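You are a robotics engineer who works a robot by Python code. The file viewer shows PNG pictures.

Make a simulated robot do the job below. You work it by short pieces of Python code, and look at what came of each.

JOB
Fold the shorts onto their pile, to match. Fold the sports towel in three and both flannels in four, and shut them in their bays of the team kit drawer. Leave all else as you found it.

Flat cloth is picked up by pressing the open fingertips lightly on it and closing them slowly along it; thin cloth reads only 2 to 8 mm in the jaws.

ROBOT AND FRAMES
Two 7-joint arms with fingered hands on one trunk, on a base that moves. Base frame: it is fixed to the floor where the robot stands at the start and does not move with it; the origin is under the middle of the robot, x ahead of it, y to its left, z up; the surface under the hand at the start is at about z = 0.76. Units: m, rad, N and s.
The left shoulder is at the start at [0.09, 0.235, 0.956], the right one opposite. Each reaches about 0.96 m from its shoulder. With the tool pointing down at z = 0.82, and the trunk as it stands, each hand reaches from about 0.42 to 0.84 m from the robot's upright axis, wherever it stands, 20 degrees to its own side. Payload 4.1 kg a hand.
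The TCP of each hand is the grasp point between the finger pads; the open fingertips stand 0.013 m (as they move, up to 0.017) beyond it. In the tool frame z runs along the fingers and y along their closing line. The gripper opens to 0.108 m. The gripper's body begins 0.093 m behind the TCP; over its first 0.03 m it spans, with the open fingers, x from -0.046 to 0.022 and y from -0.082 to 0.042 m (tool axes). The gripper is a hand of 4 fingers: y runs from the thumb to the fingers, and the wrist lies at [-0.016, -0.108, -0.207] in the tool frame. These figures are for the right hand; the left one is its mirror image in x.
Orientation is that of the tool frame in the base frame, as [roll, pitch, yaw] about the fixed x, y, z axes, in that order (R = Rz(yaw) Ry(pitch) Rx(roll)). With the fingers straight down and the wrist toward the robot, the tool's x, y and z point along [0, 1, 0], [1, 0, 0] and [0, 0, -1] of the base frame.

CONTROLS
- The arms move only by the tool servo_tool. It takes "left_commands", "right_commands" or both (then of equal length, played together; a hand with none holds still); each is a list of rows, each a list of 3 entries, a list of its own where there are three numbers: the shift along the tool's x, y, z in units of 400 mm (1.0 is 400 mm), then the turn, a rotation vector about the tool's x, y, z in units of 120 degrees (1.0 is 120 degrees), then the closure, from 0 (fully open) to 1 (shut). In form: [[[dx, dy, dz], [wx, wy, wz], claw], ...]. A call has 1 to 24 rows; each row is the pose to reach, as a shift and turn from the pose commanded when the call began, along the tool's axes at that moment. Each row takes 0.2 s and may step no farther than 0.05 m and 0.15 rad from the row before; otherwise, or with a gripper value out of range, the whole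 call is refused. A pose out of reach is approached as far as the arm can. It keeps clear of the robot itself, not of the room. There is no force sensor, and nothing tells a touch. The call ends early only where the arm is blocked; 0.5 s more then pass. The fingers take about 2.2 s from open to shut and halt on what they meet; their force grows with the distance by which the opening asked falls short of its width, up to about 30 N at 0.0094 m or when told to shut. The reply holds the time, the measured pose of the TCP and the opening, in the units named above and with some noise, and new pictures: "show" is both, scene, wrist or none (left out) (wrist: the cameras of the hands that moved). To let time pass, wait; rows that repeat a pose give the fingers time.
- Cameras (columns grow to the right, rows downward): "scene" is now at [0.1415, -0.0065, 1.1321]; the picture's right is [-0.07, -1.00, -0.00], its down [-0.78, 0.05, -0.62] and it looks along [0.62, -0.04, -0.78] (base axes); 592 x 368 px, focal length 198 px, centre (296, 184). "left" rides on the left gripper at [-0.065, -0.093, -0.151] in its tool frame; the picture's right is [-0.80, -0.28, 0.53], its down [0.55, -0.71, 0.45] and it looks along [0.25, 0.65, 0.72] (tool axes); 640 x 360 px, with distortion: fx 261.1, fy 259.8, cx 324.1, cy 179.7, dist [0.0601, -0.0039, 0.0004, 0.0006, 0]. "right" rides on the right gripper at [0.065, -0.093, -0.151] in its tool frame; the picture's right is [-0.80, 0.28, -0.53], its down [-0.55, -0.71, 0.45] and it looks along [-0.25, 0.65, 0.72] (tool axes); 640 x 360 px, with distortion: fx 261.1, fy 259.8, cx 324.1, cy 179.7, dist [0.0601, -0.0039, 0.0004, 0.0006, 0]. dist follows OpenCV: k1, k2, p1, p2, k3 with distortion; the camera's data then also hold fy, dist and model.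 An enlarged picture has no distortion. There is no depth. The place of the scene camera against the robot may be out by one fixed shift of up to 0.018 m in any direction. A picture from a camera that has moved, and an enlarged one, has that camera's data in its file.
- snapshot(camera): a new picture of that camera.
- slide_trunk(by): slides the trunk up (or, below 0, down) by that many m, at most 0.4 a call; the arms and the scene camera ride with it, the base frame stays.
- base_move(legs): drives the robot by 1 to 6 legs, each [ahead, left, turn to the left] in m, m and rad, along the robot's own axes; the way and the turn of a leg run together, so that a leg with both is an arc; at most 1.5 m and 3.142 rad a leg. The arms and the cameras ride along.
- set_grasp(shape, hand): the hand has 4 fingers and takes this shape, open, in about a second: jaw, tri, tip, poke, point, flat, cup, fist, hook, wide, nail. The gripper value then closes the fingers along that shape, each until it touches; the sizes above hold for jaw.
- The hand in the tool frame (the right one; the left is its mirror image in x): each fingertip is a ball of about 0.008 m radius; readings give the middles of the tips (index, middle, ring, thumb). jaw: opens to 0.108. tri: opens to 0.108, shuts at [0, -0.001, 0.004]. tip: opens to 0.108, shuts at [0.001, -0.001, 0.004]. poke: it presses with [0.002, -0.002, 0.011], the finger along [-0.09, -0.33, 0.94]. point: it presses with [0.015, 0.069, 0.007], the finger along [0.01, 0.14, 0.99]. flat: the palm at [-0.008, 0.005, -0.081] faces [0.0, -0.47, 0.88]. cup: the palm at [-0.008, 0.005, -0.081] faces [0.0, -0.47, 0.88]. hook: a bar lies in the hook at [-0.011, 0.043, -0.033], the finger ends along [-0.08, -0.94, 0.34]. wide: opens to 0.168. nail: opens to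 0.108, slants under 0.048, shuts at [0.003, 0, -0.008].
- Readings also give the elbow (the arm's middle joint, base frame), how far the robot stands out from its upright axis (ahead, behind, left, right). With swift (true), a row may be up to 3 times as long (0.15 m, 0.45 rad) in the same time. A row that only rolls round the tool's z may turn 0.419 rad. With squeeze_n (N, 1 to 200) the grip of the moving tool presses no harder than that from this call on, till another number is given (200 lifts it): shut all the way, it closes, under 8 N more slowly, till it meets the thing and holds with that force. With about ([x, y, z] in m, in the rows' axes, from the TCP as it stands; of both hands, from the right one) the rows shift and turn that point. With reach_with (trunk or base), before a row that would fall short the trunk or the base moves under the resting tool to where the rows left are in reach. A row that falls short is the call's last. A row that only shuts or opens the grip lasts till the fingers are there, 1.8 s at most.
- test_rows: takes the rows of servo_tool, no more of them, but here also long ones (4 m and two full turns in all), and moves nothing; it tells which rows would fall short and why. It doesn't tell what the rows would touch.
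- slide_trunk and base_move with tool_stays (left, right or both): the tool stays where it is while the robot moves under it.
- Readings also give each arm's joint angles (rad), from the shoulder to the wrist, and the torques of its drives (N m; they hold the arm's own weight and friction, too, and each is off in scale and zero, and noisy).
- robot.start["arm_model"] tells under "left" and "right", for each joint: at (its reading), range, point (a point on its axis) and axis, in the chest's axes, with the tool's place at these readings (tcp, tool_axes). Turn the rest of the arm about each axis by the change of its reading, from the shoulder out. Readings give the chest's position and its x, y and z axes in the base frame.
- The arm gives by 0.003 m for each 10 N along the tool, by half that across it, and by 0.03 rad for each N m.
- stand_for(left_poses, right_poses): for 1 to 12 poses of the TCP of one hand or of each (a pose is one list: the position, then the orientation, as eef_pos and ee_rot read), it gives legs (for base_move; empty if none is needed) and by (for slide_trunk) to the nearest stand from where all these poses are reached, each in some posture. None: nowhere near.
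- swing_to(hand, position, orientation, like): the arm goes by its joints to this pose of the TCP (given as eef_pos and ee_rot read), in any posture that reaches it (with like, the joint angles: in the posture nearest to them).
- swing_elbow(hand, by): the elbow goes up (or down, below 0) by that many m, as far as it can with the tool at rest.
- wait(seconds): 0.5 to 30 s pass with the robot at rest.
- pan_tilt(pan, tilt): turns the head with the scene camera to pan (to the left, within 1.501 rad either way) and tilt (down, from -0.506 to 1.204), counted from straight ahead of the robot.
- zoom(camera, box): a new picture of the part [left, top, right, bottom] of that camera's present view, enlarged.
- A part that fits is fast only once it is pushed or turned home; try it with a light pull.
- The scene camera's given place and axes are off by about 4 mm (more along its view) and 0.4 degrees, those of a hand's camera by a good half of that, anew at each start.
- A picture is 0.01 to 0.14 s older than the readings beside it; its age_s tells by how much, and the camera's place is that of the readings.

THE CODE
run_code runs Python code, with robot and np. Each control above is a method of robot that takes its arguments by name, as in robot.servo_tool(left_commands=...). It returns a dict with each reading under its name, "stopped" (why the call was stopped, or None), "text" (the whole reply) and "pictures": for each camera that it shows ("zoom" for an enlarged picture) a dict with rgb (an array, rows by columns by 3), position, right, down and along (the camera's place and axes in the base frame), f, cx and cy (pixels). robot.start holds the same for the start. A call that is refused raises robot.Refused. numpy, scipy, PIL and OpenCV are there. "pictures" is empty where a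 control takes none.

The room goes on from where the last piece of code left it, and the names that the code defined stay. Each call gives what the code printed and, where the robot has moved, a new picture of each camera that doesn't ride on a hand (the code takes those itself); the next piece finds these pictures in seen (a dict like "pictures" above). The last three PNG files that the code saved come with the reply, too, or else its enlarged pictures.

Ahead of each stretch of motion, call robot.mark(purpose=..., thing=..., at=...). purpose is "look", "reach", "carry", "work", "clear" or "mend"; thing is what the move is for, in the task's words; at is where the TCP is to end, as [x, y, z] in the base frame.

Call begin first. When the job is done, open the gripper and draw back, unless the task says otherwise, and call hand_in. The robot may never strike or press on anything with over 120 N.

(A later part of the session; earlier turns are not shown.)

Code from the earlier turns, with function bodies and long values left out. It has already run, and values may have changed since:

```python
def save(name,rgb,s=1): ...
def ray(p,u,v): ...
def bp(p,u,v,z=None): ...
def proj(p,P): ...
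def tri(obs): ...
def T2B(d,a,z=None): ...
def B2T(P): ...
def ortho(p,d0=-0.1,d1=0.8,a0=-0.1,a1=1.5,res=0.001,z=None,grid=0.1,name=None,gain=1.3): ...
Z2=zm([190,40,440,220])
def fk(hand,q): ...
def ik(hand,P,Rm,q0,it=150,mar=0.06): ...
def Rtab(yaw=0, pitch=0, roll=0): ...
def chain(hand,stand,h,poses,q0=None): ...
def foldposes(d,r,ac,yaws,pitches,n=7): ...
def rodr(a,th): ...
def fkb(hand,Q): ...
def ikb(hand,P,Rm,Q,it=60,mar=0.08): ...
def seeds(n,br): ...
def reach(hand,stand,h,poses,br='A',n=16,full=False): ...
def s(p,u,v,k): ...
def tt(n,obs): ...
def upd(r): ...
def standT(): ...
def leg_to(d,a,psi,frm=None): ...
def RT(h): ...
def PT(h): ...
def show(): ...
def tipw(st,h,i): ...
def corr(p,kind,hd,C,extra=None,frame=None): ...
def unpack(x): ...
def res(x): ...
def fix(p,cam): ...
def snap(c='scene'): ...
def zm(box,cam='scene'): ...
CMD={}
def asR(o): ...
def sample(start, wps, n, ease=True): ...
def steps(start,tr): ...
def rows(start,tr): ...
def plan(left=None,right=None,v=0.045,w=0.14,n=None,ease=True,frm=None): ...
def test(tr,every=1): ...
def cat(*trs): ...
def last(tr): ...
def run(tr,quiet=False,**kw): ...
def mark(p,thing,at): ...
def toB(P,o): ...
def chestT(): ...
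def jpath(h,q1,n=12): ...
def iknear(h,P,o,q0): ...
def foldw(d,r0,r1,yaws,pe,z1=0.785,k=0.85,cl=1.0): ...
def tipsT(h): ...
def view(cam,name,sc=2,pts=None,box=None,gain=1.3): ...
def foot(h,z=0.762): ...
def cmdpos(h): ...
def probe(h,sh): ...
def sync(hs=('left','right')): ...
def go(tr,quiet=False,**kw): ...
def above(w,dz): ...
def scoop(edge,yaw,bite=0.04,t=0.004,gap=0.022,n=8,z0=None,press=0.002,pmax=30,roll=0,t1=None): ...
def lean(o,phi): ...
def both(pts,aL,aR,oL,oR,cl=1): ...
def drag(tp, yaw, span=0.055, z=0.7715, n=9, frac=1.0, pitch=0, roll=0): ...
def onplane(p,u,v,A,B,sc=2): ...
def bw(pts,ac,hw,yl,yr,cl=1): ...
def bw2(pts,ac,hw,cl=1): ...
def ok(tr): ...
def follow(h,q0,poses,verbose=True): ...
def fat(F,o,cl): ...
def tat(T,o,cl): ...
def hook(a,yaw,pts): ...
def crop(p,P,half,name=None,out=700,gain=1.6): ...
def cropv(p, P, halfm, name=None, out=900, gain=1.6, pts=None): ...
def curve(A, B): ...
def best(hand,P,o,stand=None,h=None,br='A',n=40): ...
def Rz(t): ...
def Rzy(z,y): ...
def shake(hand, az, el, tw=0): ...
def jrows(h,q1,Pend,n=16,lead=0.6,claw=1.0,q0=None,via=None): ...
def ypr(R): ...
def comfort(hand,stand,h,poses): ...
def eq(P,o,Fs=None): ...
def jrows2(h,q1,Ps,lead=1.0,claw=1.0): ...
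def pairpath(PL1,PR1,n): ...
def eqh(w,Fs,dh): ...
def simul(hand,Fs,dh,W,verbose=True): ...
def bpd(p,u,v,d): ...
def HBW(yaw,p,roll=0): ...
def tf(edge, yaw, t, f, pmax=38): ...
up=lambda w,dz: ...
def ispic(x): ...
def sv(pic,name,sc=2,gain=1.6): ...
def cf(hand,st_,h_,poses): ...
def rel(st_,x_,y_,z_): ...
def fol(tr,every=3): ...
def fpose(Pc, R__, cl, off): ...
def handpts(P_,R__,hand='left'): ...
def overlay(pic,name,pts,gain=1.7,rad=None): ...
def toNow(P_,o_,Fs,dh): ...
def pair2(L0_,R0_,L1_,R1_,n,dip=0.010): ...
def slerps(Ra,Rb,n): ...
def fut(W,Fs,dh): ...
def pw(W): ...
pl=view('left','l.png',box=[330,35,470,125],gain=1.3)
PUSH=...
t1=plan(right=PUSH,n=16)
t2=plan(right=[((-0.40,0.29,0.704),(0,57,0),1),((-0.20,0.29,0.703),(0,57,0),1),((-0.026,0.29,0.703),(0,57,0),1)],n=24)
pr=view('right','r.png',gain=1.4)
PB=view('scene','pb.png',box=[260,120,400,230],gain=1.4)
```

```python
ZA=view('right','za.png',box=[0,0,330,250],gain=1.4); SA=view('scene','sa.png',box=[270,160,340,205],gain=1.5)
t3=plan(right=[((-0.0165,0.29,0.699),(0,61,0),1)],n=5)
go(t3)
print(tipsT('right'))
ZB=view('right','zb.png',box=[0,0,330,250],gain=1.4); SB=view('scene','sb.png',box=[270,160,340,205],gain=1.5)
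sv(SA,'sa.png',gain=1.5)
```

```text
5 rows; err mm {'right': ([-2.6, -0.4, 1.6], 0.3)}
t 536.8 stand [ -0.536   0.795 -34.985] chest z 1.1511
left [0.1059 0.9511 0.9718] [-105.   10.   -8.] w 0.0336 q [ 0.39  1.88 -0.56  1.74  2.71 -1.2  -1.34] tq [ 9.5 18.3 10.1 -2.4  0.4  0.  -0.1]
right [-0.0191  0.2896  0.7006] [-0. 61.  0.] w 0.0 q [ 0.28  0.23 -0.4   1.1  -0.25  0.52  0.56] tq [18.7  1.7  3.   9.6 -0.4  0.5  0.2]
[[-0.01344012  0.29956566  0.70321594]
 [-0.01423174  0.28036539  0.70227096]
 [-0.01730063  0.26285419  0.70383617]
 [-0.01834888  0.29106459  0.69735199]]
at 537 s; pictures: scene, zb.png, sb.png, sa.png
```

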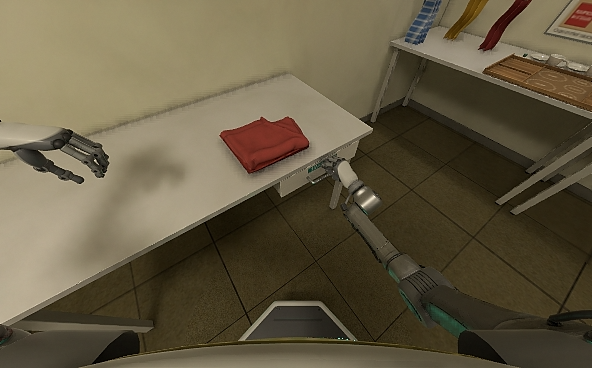

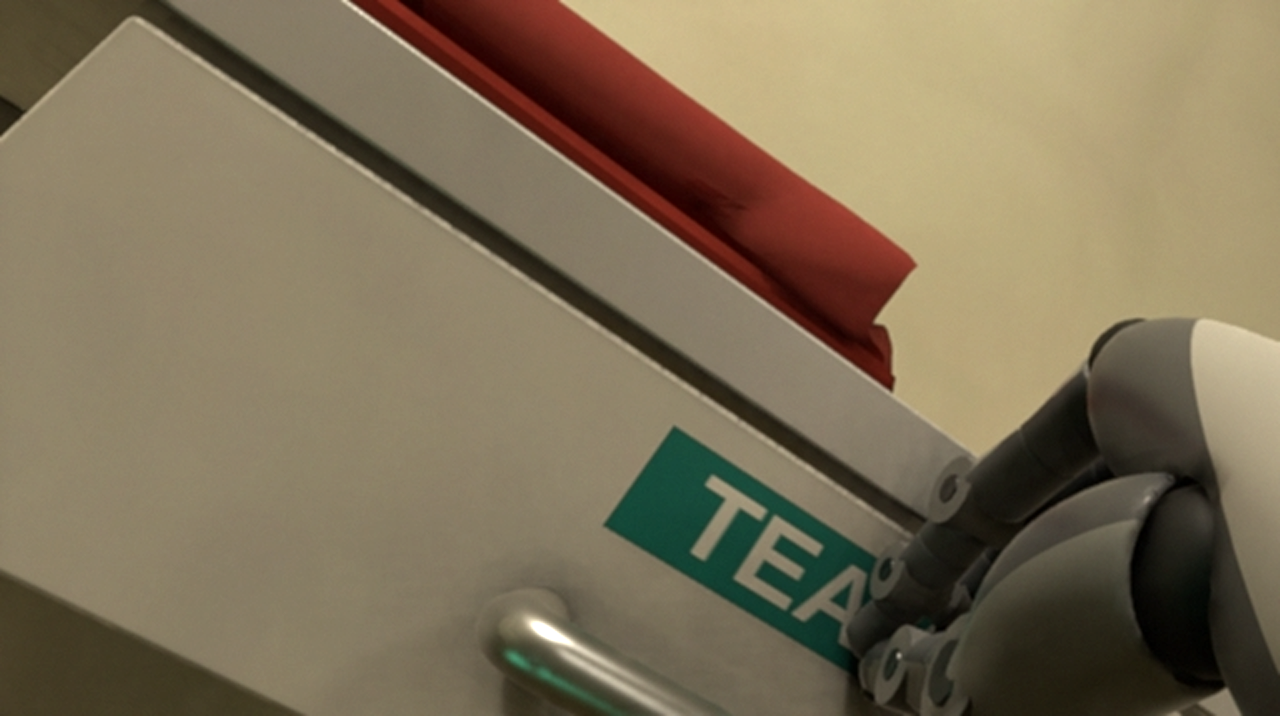

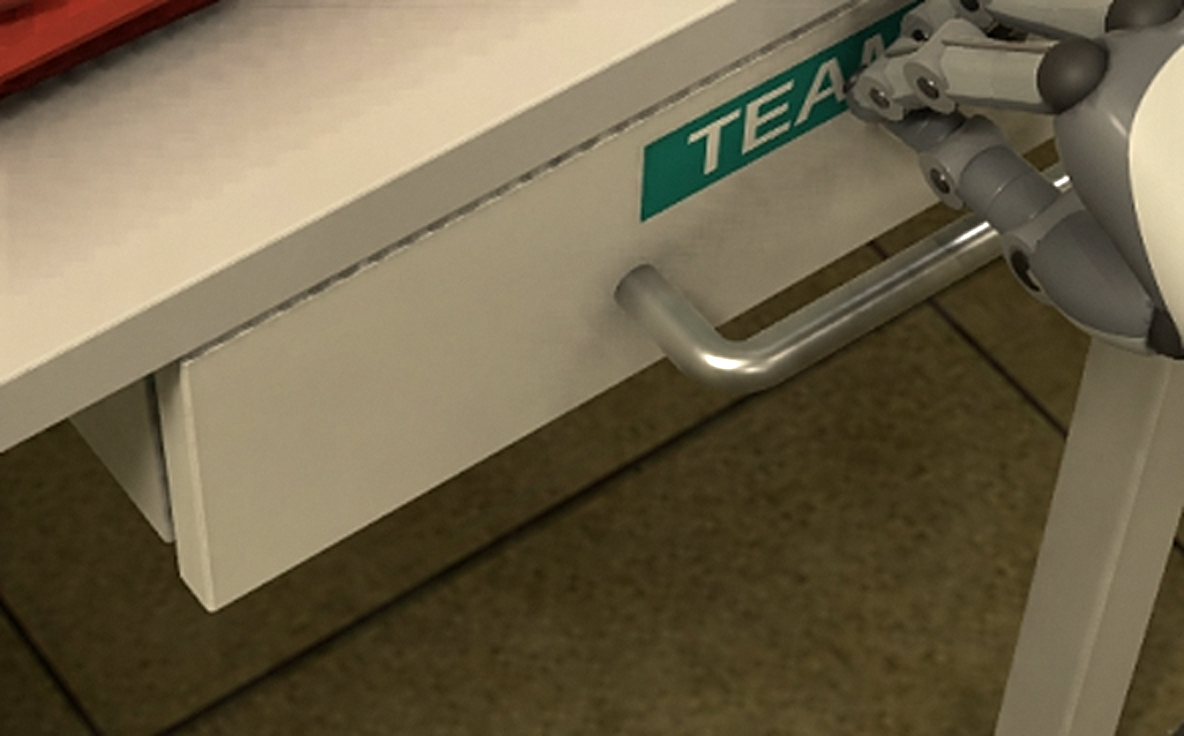

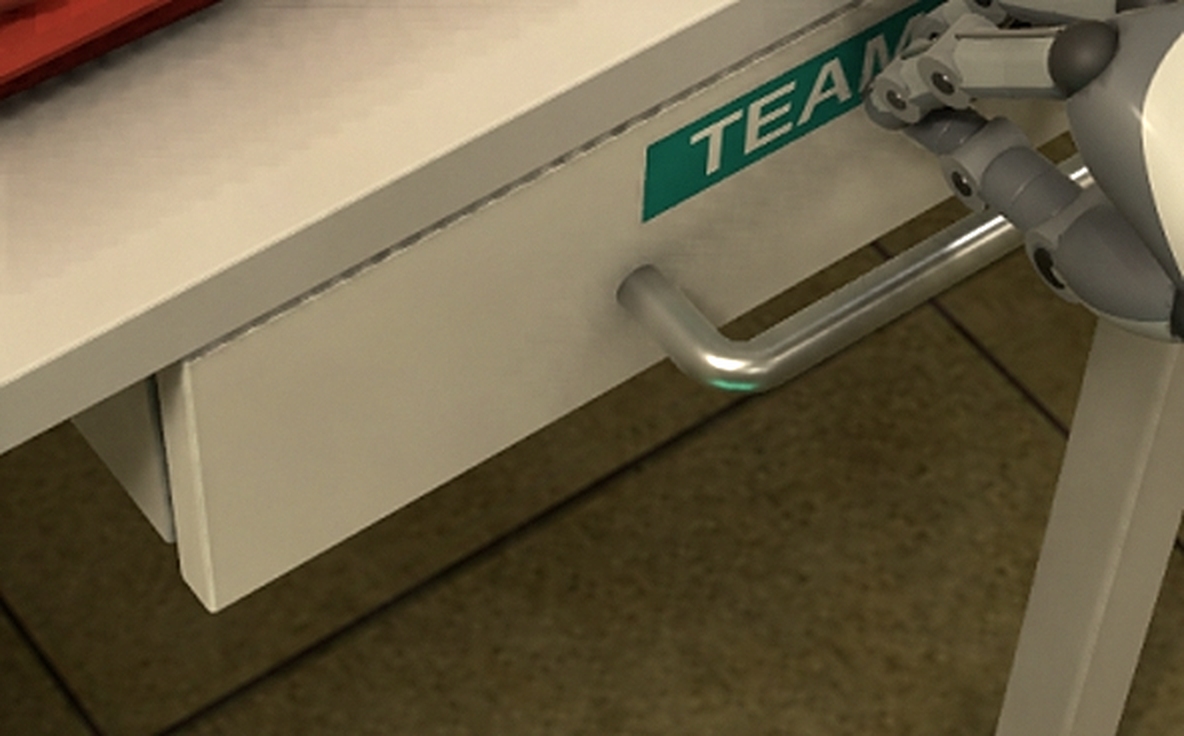

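```python
t1=plan(right=[((-0.085,0.29,0.715),(0,58,0),1)],left=[(CMD['left'][0],CMD['left'][1],0.45)],n=4)
Lp_=CMD['left'][0]+np.array([-0.06,0.03,0.0])
t2=plan(right=[((-0.16,0.29,0.78),(0,45,0),0.55),((-0.22,0.28,0.87),(0,28,0),0.0)],left=[(Lp_,CMD['left'][1],0.0)],frm=last(t1),n=11)
tr=cat(t1,t2); fol(tr,8)
mark('clear','team kit drawer',[-0.22,0.28,0.87])
go(tr)
p=view('scene','s.png'); PB=view('scene','pb.png',box=[200,90,390,215],gain=1.4); pr=view('right','r.png',gain=1.4)
```

```text
left worst 0.0
[[ 0.37  1.87 -0.54  1.74  2.7  -1.2  -1.33]
 [ 0.59  1.96 -0.84  1.82  2.78 -1.15 -1.42]
 [ 0.98  2.05 -1.27  1.93  2.78 -1.13 -1.45]]
right worst 0.0
[[ 0.26  0.25 -0.42  1.13 -0.24  0.5   0.57]
 [ 0.07  0.72 -0.58  1.81 -0.25 -0.    0.88]
 [ 0.3   1.31 -0.83  2.22  0.04 -0.37  1.12]]
15 rows; err mm {'left': ([0.6, -1.9, 1.3], 0.0), 'right': ([-0.8, -1.1, 0.2], 0.3)}
t 541.1 stand [ -0.536   0.795 -34.985] chest z 1.1499
left [0.0456 0.98   0.9722] [-105.   10.   -8.] w 0.1029 q [ 0.61  2.07 -0.94  1.91  2.86 -1.11 -1.52] tq [ 6.3 16.5  7.9 -2.9  0.5 -0.1 -0.1]
right [-0.2208  0.2789  0.8702] [-0. 28. -0.] w 0.1041 q [ 0.34  1.34 -0.88  2.22 -0.05 -0.36  1.23] tq [11.7 14.7  8.6  5.5 -0.8  0.4  0.3]
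at 541 s; pictures: scene, s.png, pb.png, r.png
```

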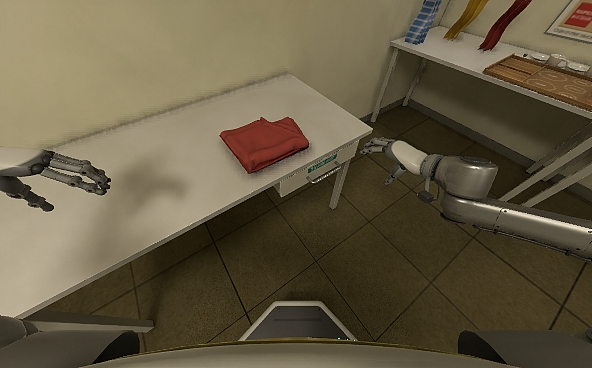

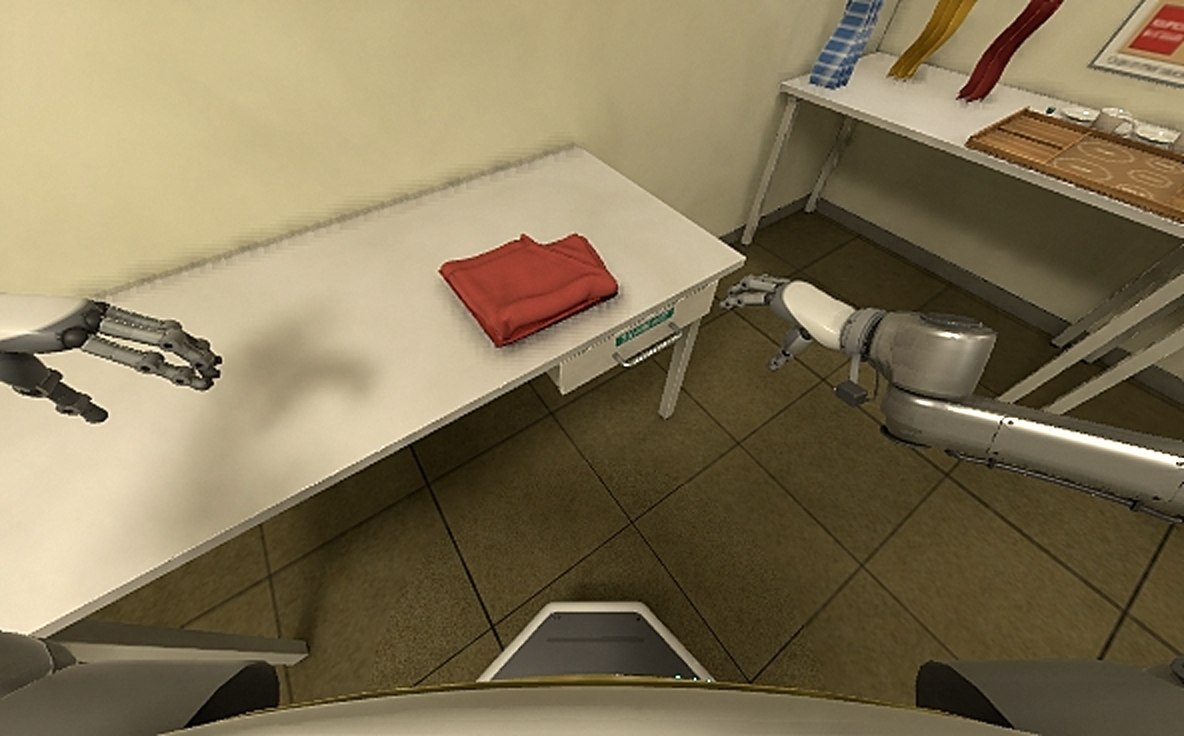

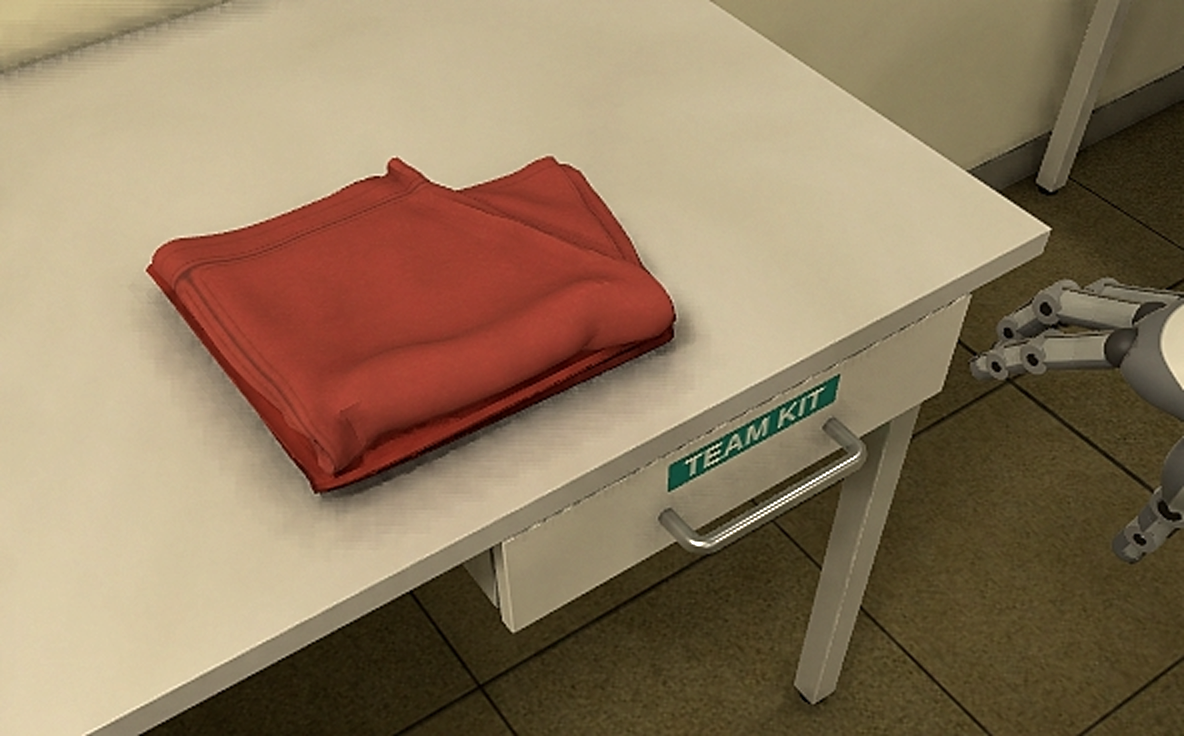

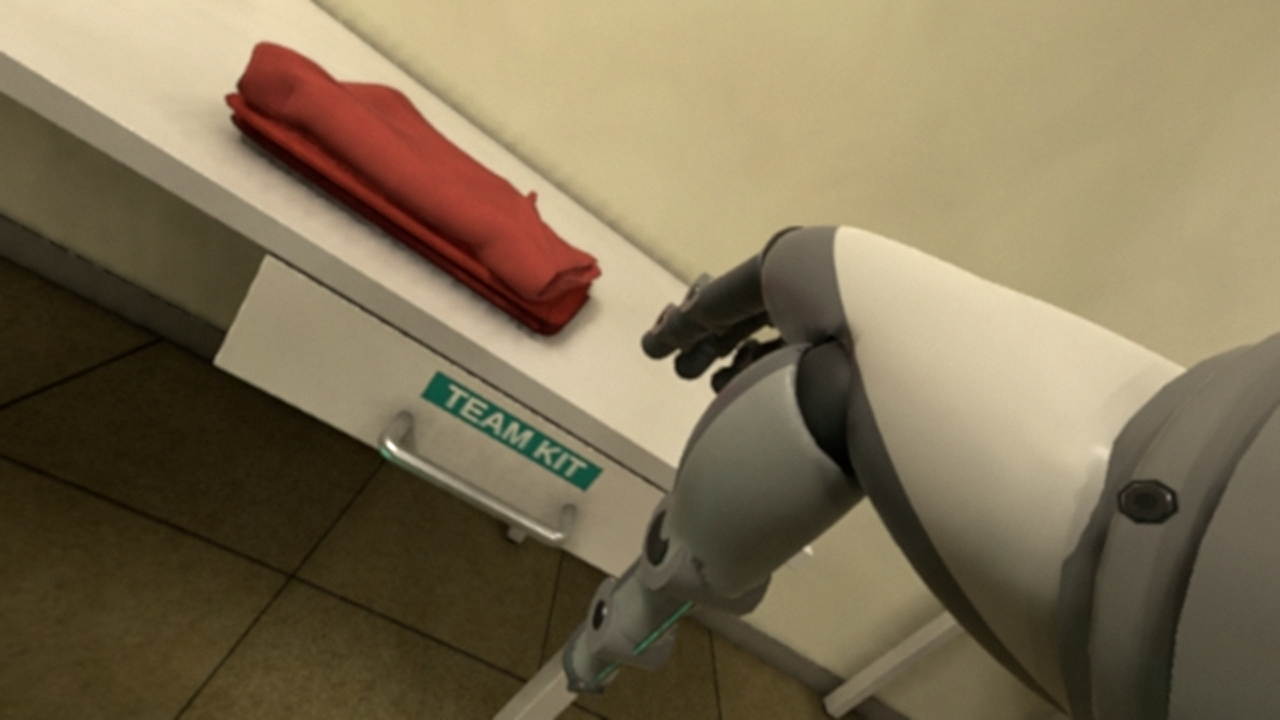

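Request:
hand_in()

```text
Handed in.
```

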